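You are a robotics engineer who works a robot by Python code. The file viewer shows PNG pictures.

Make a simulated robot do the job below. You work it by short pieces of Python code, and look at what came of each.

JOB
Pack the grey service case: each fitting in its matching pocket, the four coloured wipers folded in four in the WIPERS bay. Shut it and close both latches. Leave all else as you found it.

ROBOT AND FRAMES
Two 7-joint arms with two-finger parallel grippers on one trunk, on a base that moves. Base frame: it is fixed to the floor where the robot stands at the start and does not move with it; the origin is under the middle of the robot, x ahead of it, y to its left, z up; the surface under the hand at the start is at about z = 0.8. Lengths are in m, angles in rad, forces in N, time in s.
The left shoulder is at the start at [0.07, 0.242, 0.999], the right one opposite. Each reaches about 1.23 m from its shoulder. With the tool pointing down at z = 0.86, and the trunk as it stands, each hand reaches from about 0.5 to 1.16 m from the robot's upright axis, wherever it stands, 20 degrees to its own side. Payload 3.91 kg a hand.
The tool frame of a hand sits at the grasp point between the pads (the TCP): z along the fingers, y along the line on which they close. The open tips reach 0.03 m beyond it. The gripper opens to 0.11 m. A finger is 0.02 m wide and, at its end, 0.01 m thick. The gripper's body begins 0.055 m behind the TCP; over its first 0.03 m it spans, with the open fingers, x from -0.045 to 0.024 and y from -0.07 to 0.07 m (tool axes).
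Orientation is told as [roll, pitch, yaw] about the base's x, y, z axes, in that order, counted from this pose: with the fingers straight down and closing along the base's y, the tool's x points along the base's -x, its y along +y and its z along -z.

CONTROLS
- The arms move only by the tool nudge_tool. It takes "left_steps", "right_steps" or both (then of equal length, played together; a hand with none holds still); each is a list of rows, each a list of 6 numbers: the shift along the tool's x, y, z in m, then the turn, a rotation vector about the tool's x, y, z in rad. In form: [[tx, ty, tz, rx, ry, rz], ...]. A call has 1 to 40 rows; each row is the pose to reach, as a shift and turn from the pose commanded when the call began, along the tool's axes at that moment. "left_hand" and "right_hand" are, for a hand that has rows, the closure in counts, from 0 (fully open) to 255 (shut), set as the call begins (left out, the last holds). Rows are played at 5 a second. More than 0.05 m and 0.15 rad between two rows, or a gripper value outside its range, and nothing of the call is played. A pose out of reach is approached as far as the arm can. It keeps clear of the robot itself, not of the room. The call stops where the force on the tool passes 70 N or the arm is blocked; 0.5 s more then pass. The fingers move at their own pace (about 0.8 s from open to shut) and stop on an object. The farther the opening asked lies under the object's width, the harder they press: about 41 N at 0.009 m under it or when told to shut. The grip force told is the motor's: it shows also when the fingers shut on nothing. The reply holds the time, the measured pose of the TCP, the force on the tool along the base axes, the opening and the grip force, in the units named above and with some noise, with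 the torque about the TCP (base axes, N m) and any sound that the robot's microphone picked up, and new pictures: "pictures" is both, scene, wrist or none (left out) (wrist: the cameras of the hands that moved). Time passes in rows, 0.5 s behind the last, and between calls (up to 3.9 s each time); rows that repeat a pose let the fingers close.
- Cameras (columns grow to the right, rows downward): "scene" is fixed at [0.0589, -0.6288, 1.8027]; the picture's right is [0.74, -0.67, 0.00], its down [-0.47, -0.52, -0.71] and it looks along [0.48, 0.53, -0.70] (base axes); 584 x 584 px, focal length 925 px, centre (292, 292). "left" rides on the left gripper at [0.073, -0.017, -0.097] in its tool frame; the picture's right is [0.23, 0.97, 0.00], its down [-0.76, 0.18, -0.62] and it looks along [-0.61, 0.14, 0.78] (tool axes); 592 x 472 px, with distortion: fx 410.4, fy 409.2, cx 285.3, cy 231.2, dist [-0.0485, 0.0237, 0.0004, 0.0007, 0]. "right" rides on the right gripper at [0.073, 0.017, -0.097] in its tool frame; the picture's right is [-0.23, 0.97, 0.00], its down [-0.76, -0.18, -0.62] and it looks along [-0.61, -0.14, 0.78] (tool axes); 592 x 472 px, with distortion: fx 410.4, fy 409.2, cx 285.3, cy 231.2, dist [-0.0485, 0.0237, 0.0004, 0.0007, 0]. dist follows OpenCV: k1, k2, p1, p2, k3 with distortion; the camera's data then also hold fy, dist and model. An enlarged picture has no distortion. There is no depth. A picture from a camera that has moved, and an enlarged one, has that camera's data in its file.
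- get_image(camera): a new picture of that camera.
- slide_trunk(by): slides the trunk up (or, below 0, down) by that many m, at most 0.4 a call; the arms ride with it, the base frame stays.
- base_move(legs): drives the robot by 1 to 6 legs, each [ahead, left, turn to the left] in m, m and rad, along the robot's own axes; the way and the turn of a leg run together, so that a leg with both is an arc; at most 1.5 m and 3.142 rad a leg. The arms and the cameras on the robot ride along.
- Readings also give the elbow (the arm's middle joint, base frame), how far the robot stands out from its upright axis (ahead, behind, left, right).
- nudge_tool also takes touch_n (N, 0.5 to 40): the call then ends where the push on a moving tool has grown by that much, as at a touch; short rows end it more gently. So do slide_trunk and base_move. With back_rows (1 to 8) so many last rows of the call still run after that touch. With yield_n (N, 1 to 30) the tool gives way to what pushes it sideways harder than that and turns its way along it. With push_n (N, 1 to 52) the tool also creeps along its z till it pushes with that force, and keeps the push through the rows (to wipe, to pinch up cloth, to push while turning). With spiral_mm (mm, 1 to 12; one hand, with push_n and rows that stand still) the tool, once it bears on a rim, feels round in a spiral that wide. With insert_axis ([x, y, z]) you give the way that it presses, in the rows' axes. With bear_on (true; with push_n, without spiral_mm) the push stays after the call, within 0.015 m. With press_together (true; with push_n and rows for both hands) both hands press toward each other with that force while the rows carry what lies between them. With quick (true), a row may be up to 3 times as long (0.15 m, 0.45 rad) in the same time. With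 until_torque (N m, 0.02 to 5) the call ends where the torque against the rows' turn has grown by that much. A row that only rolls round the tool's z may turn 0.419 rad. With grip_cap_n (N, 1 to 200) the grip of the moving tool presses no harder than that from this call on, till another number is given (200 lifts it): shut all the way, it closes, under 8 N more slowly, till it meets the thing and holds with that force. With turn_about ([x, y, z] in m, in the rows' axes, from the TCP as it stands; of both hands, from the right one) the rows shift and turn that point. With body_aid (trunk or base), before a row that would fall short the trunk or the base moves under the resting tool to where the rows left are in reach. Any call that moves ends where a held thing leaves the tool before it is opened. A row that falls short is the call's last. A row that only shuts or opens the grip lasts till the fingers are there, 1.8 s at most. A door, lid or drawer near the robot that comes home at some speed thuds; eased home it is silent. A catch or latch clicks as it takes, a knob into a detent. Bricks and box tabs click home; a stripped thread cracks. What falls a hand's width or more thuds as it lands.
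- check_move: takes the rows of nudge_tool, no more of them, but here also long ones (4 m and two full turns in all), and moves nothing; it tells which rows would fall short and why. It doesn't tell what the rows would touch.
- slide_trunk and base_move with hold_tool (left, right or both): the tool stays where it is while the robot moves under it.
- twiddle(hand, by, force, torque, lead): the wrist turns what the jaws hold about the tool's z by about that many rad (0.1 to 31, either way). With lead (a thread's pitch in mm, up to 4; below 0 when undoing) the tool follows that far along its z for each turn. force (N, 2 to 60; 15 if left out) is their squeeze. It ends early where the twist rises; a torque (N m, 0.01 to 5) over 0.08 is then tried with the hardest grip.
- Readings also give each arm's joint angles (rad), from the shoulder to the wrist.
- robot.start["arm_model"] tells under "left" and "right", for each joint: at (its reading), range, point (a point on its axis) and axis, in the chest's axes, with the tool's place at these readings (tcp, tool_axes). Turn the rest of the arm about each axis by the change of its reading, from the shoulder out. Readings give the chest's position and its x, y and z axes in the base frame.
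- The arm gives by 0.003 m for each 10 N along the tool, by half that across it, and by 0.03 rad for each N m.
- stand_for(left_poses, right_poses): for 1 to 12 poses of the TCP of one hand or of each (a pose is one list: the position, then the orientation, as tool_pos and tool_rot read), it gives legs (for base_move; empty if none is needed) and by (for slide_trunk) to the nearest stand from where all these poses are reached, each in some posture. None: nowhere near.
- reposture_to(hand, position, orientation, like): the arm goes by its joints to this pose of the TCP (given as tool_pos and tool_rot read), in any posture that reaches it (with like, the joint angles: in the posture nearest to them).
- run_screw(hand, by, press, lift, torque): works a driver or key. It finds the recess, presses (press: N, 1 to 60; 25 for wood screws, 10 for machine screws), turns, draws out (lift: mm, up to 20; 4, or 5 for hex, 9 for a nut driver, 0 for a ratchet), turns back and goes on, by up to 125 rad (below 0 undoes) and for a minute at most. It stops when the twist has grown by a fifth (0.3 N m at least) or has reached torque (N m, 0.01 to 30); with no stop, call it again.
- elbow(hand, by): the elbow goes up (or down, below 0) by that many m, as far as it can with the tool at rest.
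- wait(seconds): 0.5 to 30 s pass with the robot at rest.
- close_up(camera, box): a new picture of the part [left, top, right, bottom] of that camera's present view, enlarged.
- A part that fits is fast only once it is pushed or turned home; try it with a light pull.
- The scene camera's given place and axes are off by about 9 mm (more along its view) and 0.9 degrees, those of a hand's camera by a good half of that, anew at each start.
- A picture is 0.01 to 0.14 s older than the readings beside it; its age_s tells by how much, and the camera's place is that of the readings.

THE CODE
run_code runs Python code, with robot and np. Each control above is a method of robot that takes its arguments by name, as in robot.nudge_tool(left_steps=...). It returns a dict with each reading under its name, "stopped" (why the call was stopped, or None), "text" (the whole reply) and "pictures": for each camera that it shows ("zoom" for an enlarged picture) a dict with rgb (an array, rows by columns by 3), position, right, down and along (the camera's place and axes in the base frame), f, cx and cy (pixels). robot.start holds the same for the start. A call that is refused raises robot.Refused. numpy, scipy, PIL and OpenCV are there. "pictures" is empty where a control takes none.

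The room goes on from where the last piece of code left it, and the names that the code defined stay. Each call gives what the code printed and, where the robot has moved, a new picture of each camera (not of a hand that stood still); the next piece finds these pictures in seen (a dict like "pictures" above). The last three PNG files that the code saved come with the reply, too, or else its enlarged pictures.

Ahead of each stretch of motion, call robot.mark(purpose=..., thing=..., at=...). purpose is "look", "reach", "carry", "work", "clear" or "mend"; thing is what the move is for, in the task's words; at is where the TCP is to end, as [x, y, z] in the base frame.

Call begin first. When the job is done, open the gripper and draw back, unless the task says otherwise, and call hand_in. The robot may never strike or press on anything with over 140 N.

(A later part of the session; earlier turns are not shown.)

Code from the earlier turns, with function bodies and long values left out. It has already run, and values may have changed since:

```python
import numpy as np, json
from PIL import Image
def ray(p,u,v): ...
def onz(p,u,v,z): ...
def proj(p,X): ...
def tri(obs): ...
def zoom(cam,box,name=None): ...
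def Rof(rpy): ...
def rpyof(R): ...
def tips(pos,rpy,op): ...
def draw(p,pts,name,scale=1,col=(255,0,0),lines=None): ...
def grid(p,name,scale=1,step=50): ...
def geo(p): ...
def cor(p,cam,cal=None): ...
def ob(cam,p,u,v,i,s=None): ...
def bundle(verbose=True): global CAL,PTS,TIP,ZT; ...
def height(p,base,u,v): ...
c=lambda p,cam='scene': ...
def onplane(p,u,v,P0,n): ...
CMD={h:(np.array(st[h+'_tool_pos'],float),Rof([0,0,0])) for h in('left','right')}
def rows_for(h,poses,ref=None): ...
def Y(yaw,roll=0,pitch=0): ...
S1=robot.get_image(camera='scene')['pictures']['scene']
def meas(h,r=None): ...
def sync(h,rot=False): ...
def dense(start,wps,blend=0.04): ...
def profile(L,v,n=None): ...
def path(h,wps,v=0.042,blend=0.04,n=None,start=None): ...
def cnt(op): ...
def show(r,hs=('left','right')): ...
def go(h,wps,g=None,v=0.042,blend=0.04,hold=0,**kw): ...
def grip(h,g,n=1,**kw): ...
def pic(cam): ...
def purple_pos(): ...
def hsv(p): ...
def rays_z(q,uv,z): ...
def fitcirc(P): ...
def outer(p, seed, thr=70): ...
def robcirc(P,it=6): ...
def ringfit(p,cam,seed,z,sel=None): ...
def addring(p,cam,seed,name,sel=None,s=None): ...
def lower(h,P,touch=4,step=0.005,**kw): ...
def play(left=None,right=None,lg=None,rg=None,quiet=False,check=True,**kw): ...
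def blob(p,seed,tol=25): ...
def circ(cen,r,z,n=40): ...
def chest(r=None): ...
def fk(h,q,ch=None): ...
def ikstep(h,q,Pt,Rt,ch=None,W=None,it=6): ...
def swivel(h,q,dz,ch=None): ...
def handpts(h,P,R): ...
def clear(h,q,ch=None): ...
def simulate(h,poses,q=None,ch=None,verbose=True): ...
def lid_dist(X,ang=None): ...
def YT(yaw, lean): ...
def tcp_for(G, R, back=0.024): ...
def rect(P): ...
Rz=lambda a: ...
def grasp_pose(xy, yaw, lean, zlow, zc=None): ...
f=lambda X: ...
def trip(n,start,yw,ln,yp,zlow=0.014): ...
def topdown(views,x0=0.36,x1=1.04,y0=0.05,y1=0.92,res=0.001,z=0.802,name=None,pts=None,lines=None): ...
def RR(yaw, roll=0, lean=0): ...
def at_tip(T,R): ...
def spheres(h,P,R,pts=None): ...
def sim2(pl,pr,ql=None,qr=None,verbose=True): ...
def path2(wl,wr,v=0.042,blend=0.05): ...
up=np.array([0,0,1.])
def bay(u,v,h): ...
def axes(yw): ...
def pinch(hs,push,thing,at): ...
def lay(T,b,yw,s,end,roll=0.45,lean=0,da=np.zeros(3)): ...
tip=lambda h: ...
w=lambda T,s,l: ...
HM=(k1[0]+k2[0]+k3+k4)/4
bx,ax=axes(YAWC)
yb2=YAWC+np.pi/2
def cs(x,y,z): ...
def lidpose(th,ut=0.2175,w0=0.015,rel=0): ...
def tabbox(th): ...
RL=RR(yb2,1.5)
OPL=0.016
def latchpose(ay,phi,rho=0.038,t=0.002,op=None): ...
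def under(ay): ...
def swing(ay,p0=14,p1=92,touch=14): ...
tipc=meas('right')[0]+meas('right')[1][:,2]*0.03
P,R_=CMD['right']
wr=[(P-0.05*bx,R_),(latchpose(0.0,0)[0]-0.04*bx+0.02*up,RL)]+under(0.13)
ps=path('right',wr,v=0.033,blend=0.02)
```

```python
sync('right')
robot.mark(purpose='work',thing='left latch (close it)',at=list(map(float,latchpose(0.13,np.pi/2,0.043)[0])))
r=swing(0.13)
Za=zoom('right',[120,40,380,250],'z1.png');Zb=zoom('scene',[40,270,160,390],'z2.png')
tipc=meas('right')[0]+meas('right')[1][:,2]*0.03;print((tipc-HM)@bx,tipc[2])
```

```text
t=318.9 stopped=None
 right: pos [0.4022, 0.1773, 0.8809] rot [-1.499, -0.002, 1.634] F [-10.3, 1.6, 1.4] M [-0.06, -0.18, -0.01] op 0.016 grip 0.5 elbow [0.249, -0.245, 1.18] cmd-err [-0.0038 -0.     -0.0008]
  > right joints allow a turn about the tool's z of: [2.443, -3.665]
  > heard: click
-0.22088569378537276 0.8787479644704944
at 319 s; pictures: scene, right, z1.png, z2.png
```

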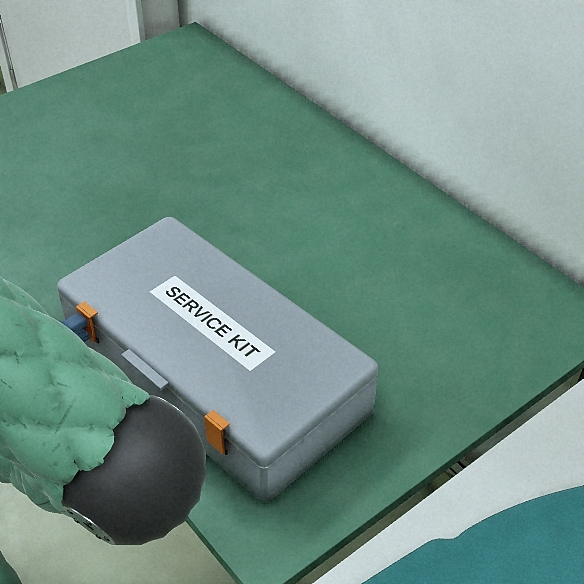

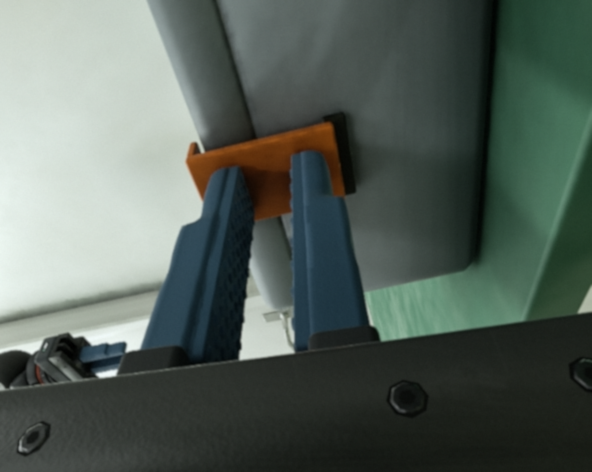

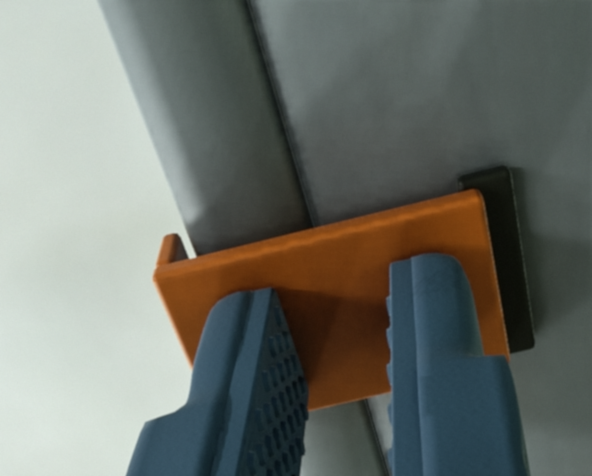

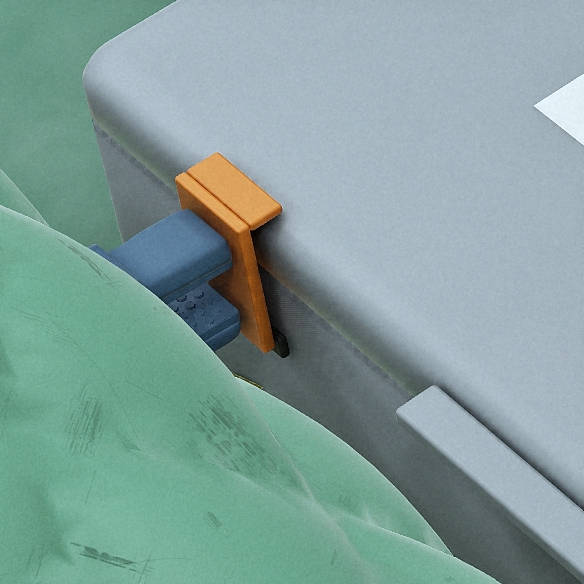

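```python
sync('right');P,R_=CMD['right']
robot.mark(purpose='clear',thing='service case',at=[0.40,-0.20,1.10])
r=go('right',[(P-0.04*bx+0.005*up,R_)],v=0.03,quiet=True)
pr=path('right',[(P-0.05*bx+0.07*up-0.05*ax,RR(yb2,1.35)),([0.42,-0.24,1.08],RR(1.2,0.5))],blend=0.04)
sync('left',rot=True)
r=play(right=pr,left=[CMD['left']]*len(pr),rg=0,lg=0)
Za=zoom('scene',[40,200,400,520],'z1.png');Zb=zoom('scene',[50,280,130,360]);Zc=zoom('scene',[180,395,260,475])
Image.fromarray(np.hstack([Zb['rgb'],Zc['rgb']])).save('z2.png')
Sf=pic('scene');print(onz(c(Sf),264,502,0.8006),onz(c(S1),264,503,0.8006))
```

```text
t=323.9 stopped=None
 left: pos [0.7156, 0.6304, 1.2488] rot [0.003, 0.002, 0.009] F [0.5, -0.1, -0.5] M [0.03, 0.07, 0.02] op 0.11 grip 0.1 elbow [0.445, 1.044, 1.555] cmd-err [-0.0004  0.0007  0.0001]
 right: pos [0.424, -0.2399, 1.0809] rot [-0.501, -0.002, 1.196] F [0.3, 0.5, 0.2] M [-0.08, 0.02, 0.04] op 0.1096 grip 0.0 elbow [-0.025, -0.352, 1.57] cmd-err [0.004  0.0001 0.0009]
  > left joints allow a turn about the tool's z of: [4.014, -1.92]
  > right joints allow a turn about the tool's z of: [4.189, -4.712]
[ 0.4642 -0.1525  0.8006] [ 0.4633 -0.1536  0.8006]
at 324 s; pictures: scene, right, left, z1.png, z2.png
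```

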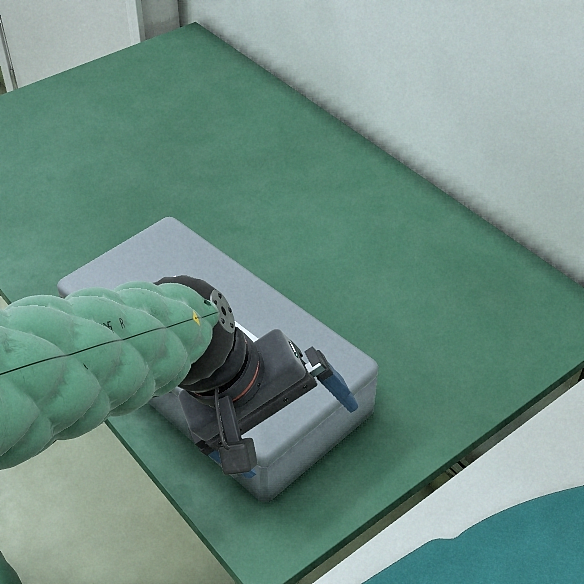

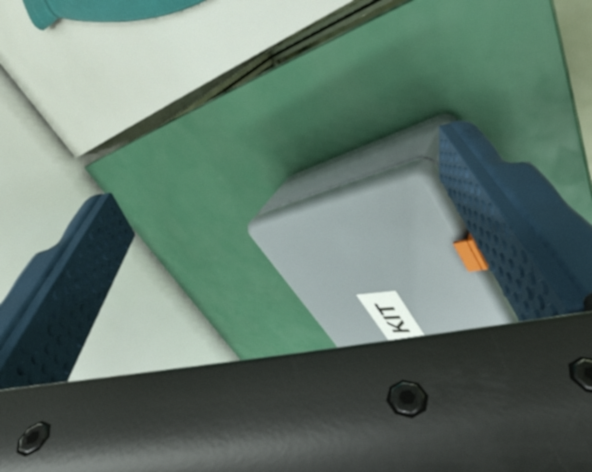

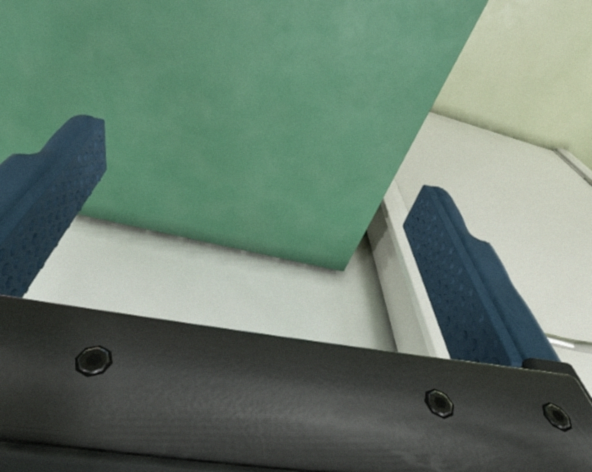

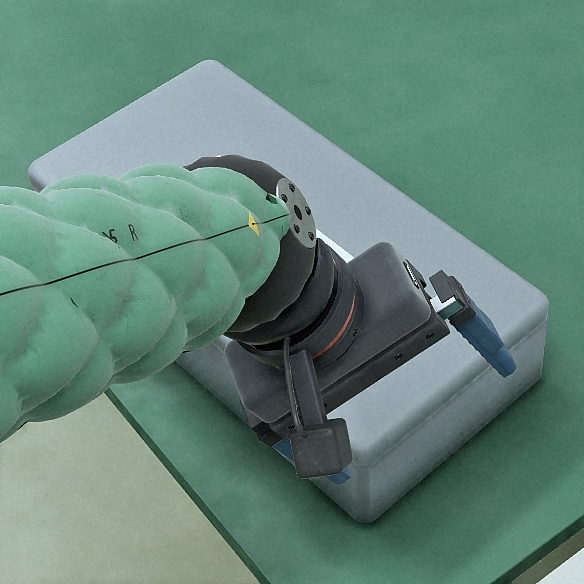

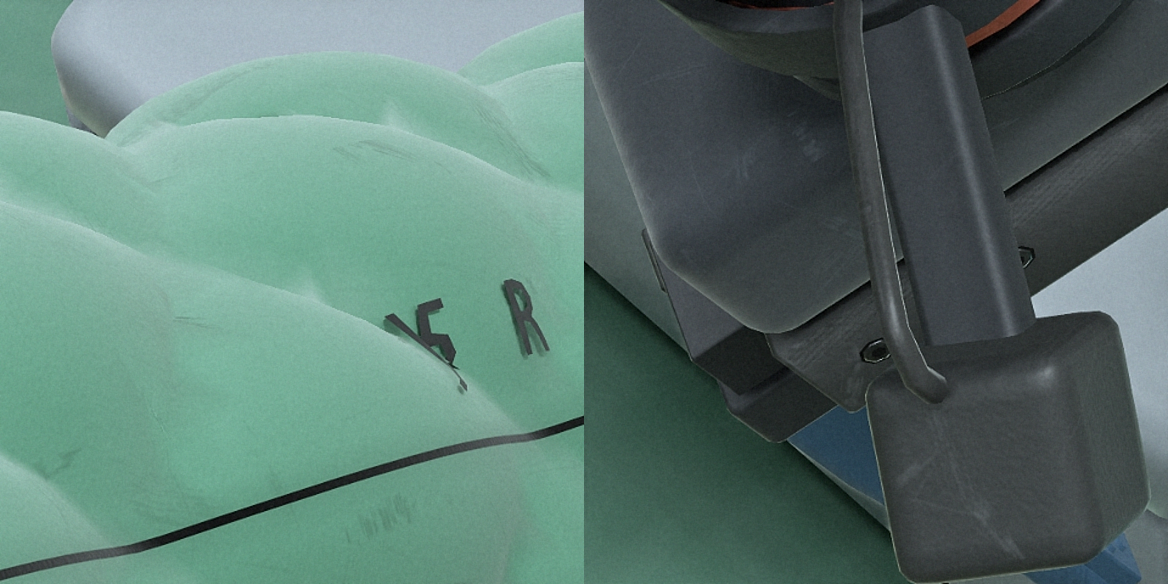

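```python
sync('right',rot=True)
Pn=np.array([0.44,-0.13,1.15]);Rn=RR(1.6,0.25)
def campose(P,R):
    return dict(position=P+R@[0.073,0.017,-0.097],right=R@[-0.23,0.97,0],down=R@[-0.76,-0.18,-0.62],along=R@[-0.61,-0.14,0.78],f=410.4,fy=409.2,cx=285.3,cy=231.2)
print(proj(campose(Pn,Rn),[cs(-0.215,0.13,0.9),cs(-0.215,-0.13,0.9)]))
robot.mark(purpose='look',thing='left latch',at=list(map(float,Pn)))
r=go('right',[(Pn,Rn)])
Ra=pic('right');u,v=proj(c(Ra,'right'),cs(-0.215,0.13,0.89))[0]
Za=zoom('right',[int(u-70),int(v-60),int(u+70),int(v+52)],'z1.png')
```

```text
[[389.0653 291.031 ]
 [355.1973  79.6164]]
t=325.5 stopped=None
 right: pos [0.4394, -0.1295, 1.1491] rot [-0.25, 0.002, 1.606] F [0.3, 0.3, 0.4] M [-0.05, 0.06, 0.02] op 0.1096 grip 0.1 elbow [0.002, -0.3569, 1.567] cmd-err [-0.0006  0.0005 -0.0009]
  > right joints allow a turn about the tool's z of: [3.84, -2.094]
at 326 s; pictures: scene, right, z1.png
```

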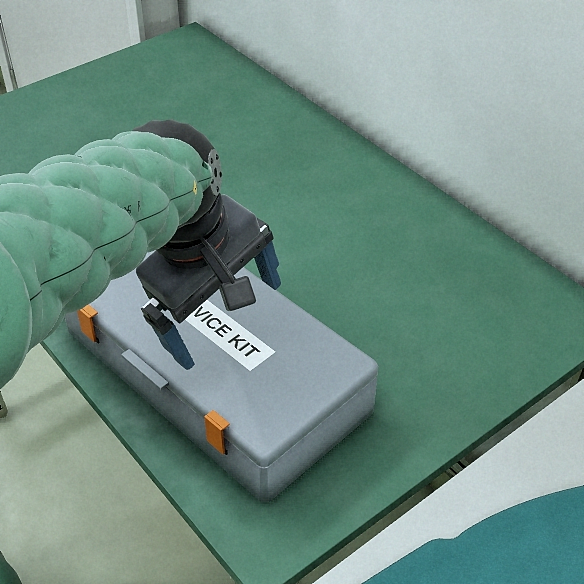

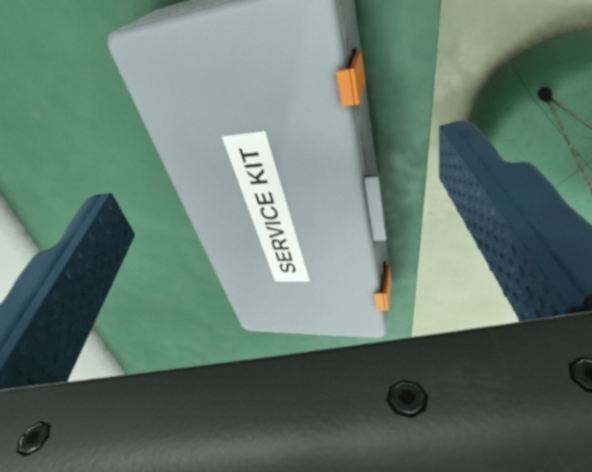

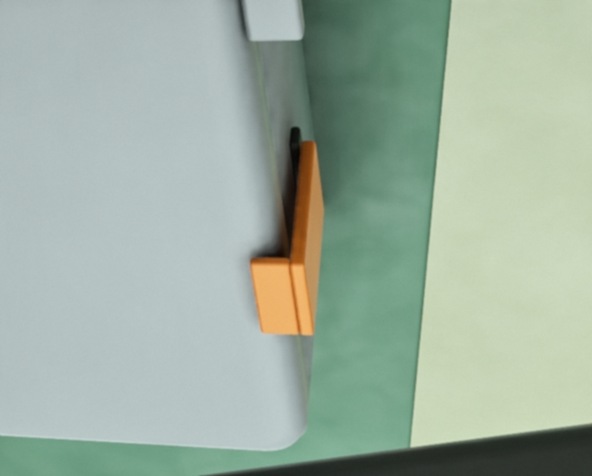

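Request:
hand_in()

```text
Handed in.
```

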